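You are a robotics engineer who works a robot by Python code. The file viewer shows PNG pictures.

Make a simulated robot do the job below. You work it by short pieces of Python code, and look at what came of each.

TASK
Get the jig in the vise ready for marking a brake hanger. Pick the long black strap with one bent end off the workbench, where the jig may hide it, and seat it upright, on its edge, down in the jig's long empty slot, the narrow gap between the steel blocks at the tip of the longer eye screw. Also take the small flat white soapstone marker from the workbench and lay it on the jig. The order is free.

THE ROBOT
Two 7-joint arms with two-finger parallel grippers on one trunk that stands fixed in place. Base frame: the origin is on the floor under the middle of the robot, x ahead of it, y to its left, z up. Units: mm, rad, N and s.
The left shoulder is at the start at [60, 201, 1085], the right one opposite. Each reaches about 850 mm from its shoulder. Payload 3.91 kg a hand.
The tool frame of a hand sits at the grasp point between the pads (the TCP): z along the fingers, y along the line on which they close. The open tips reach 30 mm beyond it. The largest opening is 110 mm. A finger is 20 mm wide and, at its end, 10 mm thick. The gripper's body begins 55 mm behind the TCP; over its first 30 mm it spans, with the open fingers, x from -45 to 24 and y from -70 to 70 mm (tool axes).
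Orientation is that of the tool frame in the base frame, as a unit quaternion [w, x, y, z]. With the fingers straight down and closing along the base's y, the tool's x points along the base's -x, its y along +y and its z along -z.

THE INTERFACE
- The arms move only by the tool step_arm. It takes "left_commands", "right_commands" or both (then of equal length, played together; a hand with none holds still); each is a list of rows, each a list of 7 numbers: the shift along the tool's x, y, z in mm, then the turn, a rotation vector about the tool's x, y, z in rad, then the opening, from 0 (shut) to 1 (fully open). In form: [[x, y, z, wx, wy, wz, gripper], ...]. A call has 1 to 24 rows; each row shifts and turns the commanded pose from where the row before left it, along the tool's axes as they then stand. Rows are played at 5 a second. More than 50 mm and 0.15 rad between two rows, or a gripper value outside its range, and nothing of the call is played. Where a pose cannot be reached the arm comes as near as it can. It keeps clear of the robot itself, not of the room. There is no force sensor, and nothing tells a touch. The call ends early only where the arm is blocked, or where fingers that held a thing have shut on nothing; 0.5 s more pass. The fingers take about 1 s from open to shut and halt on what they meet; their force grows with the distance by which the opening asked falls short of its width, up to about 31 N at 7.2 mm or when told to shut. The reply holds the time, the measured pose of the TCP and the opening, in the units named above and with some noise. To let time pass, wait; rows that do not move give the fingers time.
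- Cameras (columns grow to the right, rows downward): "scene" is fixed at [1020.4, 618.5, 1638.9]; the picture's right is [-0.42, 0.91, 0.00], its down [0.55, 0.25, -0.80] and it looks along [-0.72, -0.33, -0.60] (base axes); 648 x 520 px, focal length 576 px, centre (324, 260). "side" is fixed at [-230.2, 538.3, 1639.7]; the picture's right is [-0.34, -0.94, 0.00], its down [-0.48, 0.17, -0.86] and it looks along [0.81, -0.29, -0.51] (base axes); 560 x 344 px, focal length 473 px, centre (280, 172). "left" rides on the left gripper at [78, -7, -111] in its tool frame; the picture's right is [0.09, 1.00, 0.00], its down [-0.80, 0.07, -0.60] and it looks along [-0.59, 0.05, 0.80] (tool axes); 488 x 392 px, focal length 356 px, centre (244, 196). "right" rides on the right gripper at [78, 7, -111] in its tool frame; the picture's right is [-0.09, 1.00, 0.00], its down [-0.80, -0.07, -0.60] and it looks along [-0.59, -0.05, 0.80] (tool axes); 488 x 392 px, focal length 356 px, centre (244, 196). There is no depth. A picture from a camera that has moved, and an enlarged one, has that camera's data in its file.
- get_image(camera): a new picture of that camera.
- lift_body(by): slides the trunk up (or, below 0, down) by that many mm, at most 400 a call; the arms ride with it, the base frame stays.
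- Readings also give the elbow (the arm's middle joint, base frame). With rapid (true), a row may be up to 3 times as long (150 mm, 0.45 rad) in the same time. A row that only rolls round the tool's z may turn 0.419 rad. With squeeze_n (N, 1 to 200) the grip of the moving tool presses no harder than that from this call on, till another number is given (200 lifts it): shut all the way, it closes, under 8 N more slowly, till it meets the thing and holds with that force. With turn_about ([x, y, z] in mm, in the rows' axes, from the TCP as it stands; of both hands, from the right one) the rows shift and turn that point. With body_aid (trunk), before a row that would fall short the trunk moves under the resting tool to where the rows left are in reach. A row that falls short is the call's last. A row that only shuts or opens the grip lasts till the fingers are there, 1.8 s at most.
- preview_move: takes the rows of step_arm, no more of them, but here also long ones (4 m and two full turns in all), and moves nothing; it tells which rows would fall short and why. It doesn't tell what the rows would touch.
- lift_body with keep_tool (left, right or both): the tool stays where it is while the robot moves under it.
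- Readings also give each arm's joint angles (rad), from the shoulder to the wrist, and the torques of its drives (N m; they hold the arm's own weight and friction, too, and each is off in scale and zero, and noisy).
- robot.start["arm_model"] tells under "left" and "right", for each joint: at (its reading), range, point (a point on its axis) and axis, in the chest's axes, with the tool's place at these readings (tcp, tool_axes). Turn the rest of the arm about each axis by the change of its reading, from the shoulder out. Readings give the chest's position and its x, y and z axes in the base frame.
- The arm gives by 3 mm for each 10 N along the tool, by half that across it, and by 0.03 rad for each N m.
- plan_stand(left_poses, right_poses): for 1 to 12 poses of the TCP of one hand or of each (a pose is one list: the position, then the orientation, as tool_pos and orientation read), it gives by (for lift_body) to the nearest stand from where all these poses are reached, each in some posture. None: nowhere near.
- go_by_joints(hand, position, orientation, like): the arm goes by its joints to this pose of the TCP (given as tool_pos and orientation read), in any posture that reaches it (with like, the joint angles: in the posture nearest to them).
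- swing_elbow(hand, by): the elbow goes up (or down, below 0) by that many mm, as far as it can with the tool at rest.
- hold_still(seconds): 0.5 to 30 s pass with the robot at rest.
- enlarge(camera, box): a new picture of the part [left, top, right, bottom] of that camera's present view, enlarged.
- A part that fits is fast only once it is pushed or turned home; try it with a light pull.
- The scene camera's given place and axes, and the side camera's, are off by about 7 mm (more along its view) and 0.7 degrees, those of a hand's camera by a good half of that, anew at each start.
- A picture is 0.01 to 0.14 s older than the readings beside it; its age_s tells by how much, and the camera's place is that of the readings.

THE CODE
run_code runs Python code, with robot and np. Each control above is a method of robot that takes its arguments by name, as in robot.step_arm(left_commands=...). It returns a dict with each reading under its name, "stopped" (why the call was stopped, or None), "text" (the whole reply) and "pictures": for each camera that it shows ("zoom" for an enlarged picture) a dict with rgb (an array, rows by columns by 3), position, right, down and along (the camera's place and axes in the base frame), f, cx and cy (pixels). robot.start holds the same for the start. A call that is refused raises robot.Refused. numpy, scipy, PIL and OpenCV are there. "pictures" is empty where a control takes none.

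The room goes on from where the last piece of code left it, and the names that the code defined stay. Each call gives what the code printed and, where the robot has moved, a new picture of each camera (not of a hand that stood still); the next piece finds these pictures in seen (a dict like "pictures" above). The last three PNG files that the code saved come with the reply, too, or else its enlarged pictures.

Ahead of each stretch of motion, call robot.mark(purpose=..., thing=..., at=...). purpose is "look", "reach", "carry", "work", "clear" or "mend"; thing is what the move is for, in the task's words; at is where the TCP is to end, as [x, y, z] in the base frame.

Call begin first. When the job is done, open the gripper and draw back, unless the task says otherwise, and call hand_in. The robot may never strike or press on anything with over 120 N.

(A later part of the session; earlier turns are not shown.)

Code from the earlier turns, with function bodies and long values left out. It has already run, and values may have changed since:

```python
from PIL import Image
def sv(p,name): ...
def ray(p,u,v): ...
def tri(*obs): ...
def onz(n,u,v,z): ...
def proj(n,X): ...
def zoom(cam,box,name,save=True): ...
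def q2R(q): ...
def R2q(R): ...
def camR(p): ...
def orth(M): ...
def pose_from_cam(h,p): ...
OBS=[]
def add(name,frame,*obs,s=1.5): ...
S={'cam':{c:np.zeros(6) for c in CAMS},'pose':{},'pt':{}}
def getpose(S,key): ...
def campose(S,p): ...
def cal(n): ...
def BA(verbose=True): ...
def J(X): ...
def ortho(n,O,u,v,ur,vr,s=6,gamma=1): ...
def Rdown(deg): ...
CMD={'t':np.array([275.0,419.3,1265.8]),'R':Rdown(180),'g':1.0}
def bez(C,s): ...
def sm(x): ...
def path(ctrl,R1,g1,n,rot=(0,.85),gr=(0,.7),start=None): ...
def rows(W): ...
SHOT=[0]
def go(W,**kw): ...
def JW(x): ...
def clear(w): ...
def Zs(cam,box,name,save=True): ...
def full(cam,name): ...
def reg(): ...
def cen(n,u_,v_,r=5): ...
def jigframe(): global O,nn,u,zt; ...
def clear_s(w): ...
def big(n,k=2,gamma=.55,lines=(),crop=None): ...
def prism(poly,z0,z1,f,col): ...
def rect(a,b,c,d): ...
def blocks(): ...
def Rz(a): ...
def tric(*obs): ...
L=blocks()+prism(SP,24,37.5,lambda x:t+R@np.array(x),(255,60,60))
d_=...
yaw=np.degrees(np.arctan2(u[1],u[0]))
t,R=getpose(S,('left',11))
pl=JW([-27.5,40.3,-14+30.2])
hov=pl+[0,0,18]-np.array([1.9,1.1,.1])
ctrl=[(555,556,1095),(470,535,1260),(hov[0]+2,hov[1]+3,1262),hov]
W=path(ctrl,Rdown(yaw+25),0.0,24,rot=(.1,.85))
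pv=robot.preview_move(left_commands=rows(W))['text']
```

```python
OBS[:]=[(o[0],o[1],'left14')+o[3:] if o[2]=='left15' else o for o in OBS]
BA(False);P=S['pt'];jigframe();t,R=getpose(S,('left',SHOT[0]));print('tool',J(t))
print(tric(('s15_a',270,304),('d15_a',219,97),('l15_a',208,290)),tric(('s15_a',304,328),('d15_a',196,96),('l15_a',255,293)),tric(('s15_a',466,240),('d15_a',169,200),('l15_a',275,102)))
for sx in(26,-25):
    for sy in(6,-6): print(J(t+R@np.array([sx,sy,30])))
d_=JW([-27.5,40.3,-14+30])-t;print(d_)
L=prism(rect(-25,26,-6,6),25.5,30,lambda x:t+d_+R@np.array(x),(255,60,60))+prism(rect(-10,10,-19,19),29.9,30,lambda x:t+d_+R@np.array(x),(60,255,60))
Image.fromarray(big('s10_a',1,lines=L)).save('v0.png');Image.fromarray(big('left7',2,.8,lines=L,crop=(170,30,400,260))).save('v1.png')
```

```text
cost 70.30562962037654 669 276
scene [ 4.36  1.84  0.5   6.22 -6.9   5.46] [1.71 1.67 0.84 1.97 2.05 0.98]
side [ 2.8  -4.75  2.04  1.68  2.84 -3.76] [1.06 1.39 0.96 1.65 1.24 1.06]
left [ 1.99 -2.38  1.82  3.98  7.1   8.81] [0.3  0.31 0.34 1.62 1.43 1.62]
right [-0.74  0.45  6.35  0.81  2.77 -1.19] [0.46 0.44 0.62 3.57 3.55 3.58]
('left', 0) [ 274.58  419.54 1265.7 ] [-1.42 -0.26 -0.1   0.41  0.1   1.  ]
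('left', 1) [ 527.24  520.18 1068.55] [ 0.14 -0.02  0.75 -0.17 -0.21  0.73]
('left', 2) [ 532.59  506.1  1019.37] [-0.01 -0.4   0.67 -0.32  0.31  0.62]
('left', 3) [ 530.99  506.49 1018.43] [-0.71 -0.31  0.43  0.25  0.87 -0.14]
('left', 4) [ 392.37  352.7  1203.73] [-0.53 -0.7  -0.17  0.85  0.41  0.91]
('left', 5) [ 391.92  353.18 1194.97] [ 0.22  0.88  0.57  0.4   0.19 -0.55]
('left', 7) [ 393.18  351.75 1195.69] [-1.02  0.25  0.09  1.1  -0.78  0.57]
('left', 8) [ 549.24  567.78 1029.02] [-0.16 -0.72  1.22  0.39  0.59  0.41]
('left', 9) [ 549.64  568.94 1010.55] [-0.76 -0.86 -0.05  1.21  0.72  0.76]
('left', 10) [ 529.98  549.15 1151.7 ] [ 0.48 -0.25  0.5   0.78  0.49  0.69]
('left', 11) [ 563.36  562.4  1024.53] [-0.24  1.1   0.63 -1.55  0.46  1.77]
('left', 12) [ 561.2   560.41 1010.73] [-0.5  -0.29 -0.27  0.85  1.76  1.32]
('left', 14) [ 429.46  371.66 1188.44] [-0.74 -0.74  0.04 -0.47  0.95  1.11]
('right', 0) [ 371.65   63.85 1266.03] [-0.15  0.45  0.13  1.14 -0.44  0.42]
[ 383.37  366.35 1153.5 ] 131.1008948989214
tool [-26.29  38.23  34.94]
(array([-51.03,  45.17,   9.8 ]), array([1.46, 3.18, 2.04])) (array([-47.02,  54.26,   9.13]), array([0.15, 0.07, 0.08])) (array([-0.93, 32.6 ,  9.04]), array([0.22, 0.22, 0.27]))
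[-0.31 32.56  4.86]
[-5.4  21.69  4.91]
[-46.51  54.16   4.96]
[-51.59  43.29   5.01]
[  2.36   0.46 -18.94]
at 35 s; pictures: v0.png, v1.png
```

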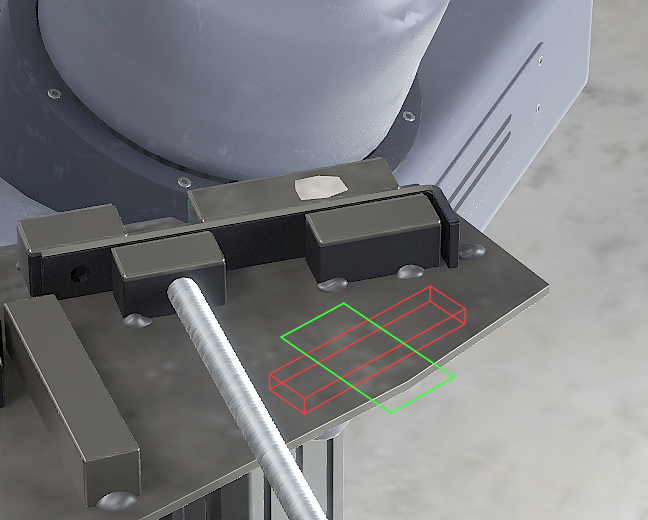

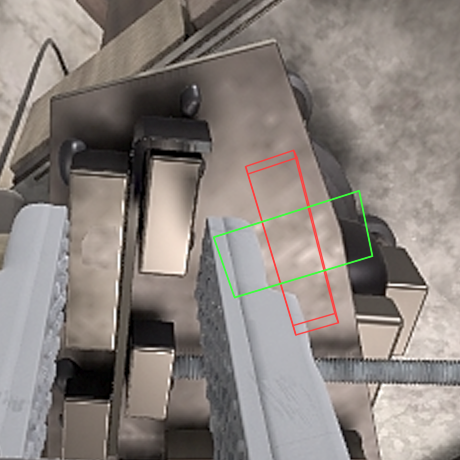

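```python
d_=JW([-27.5,39.5,-14+30])-t
tg=CMD['t']+d_
r=go(path([CMD['t']+d_*[1,1,.3],tg],CMD['R'],0.0,7));reg()
Zs('left',[120,50,360,260],'l16_a');Zs('scene',[280,212,388,298],'s16_a');Zs('side',[205,190,295,246],'d16_a');
```

```text
stopped None time 36.2 cmd [ 431.4   371.04 1168.6 ] read [432.6, 370.7, 1170.3] rot err mrad [-4.33 -1.13 -0.88] w 11.3 elbow [120.5, 331.7, 1392.6] tq [-2.57, -9.46, 1.88, -5.12, 0.03, -0.26, 0.0] chest [1.5, 0.9, 1085.0]
pose from cam [ 431.72  369.8  1170.51] [-5.43 -0.94  1.82]
at 36 s; pictures: scene, left, side, l16_a.png, s16_a.png, d16_a.png
```

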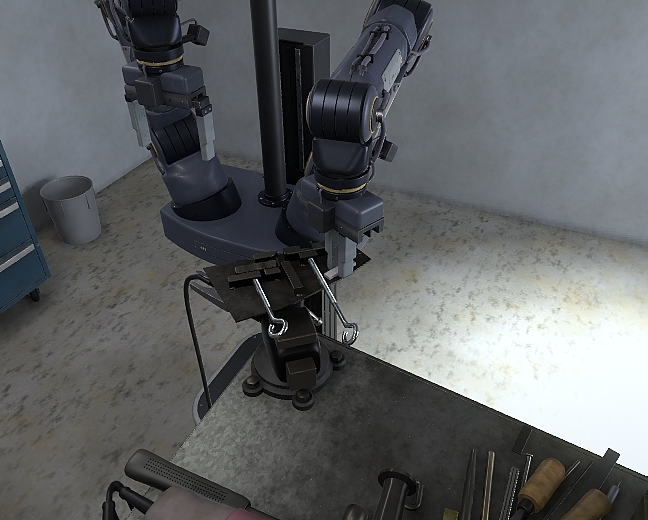

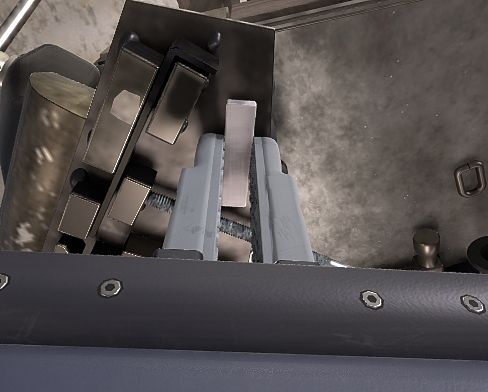

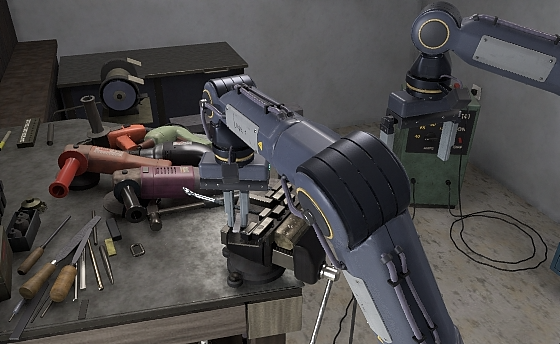

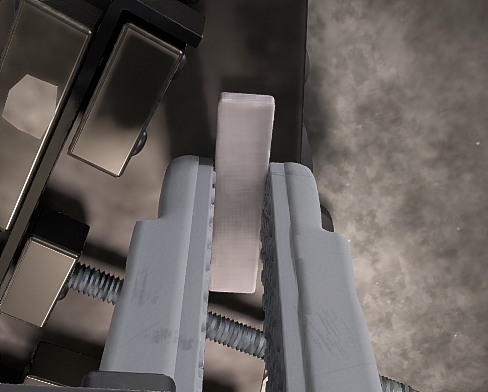

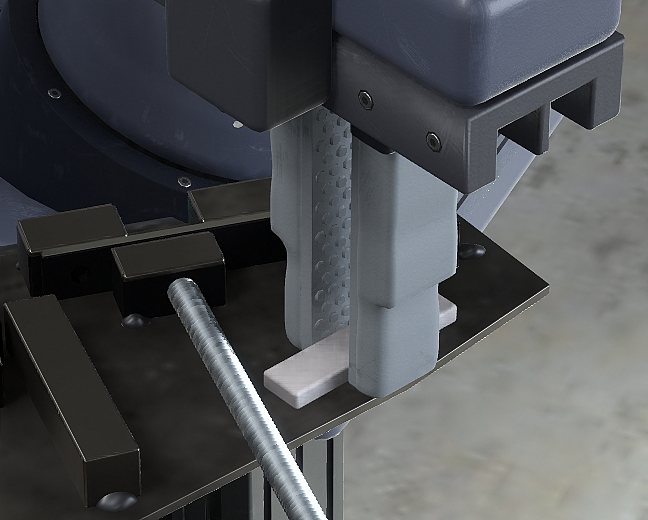

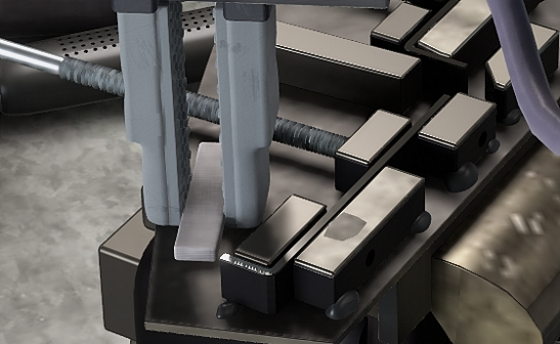

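```python
q1=tric(('s16_a',297,394),('d16_a',199,143));q2=tric(('s16_a',457,306),('d16_a',173,247));print(q1,q2)
if max(q1[0][2],q2[0][2])<-8.0:
    t0=CMD['t'].copy();R0=CMD['R'];end=np.array([370.,440.,1285.])
    robot.mark(purpose='clear',thing='white soapstone marker',at=[float(x) for x in end])
    W=[{'t':t0,'R':R0,'g':.165}]
    W+=path([t0+[0,0,60],t0+[-5,8,105],end],R0,1.0,11,gr=(.4,.95),start=W[0])
    print([(w['t'].round(0),round(w['g'],2)) for w in W])
    r=go(W)
    Zs('scene',[270,222,378,308],'s17_a');Zs('side',[205,190,295,246],'d17_a');Zs('scene',[330,380,648,520],'s17_b')
```

```text
(array([-48.88,  55.13,  -8.91]), array([0.27, 0.27])) (array([-3.24, 33.9 , -8.95]), array([0.1, 0.1]))
[(array([ 431.,  371., 1169.]), 0.17), (array([ 431.,  371., 1173.]), np.float64(0.16)), (array([ 431.,  371., 1183.]), np.float64(0.16)), (array([ 431.,  372., 1199.]), np.float64(0.16)), (array([ 429.,  375., 1219.]), np.float64(0.16)), (array([ 424.,  380., 1240.]), np.float64(0.25)), (array([ 415.,  391., 1258.]), np.float64(0.39)), (array([ 403.,  404., 1271.]), np.float64(0.52)), (array([ 390.,  418., 1278.]), np.float64(0.66)), (array([ 380.,  429., 1283.]), np.float64(0.8)), (array([ 373.,  437., 1284.]), np.float64(0.94)), (array([ 370.,  440., 1285.]), np.float64(1.0))]
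stopped None time 39.4 cmd [ 370.  440. 1285.] read [369.7, 440.1, 1283.9] rot err mrad [-5.87  1.24 -4.79] w 109.8 elbow [93.5, 326.3, 1395.5] tq [-2.61, -9.01, 1.97, -5.57, 0.05, -0.23, -0.01] chest [1.4, 1.1, 1084.9]
at 39 s; pictures: scene, left, side, s17_a.png, d17_a.png, s17_b.png
```

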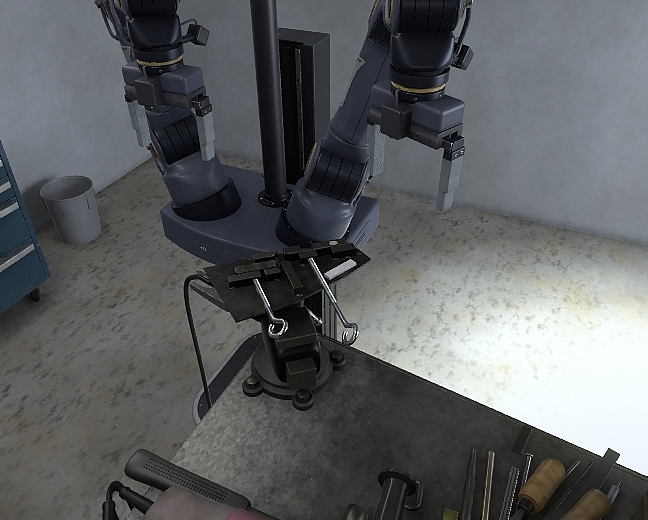

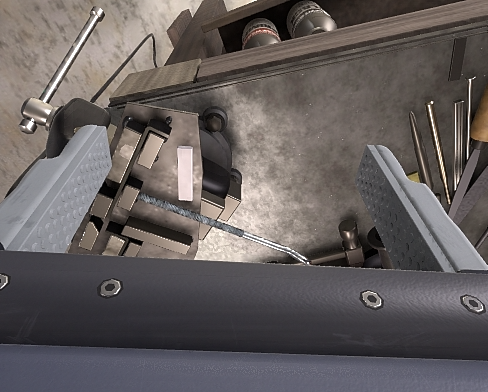

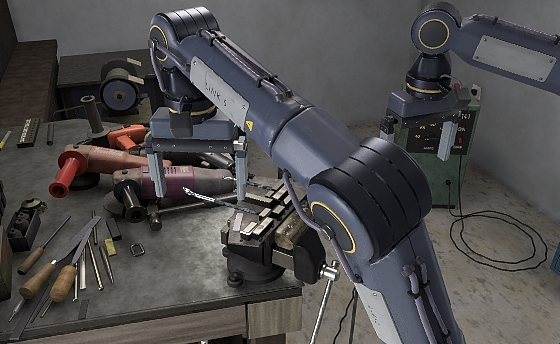

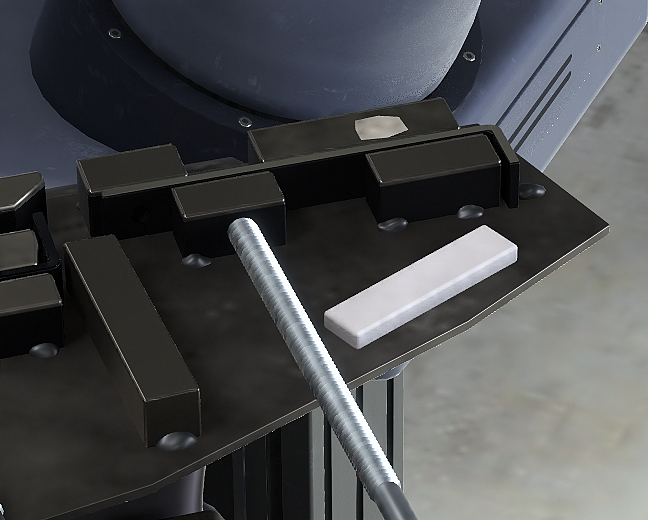

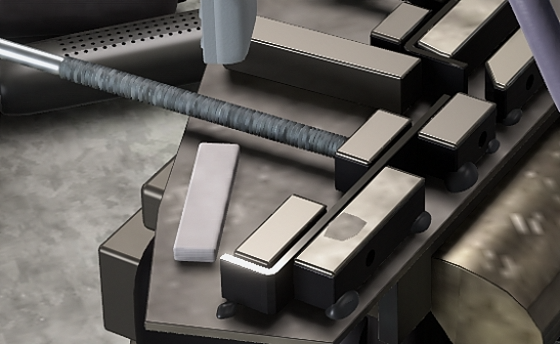

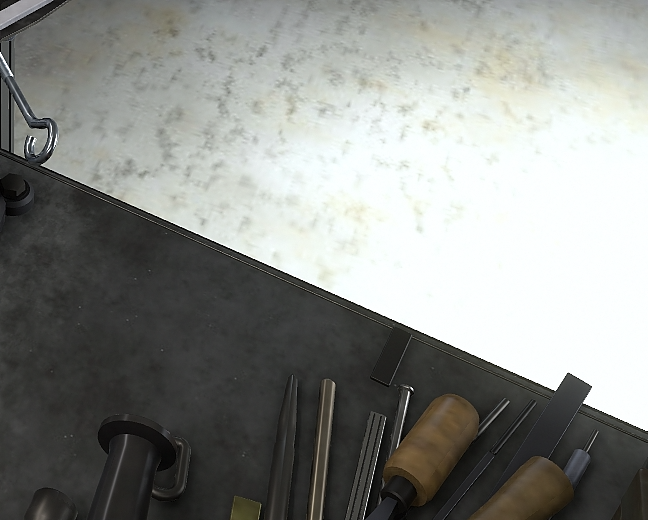

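Request:
hand_in()

```text
Handed in.
```

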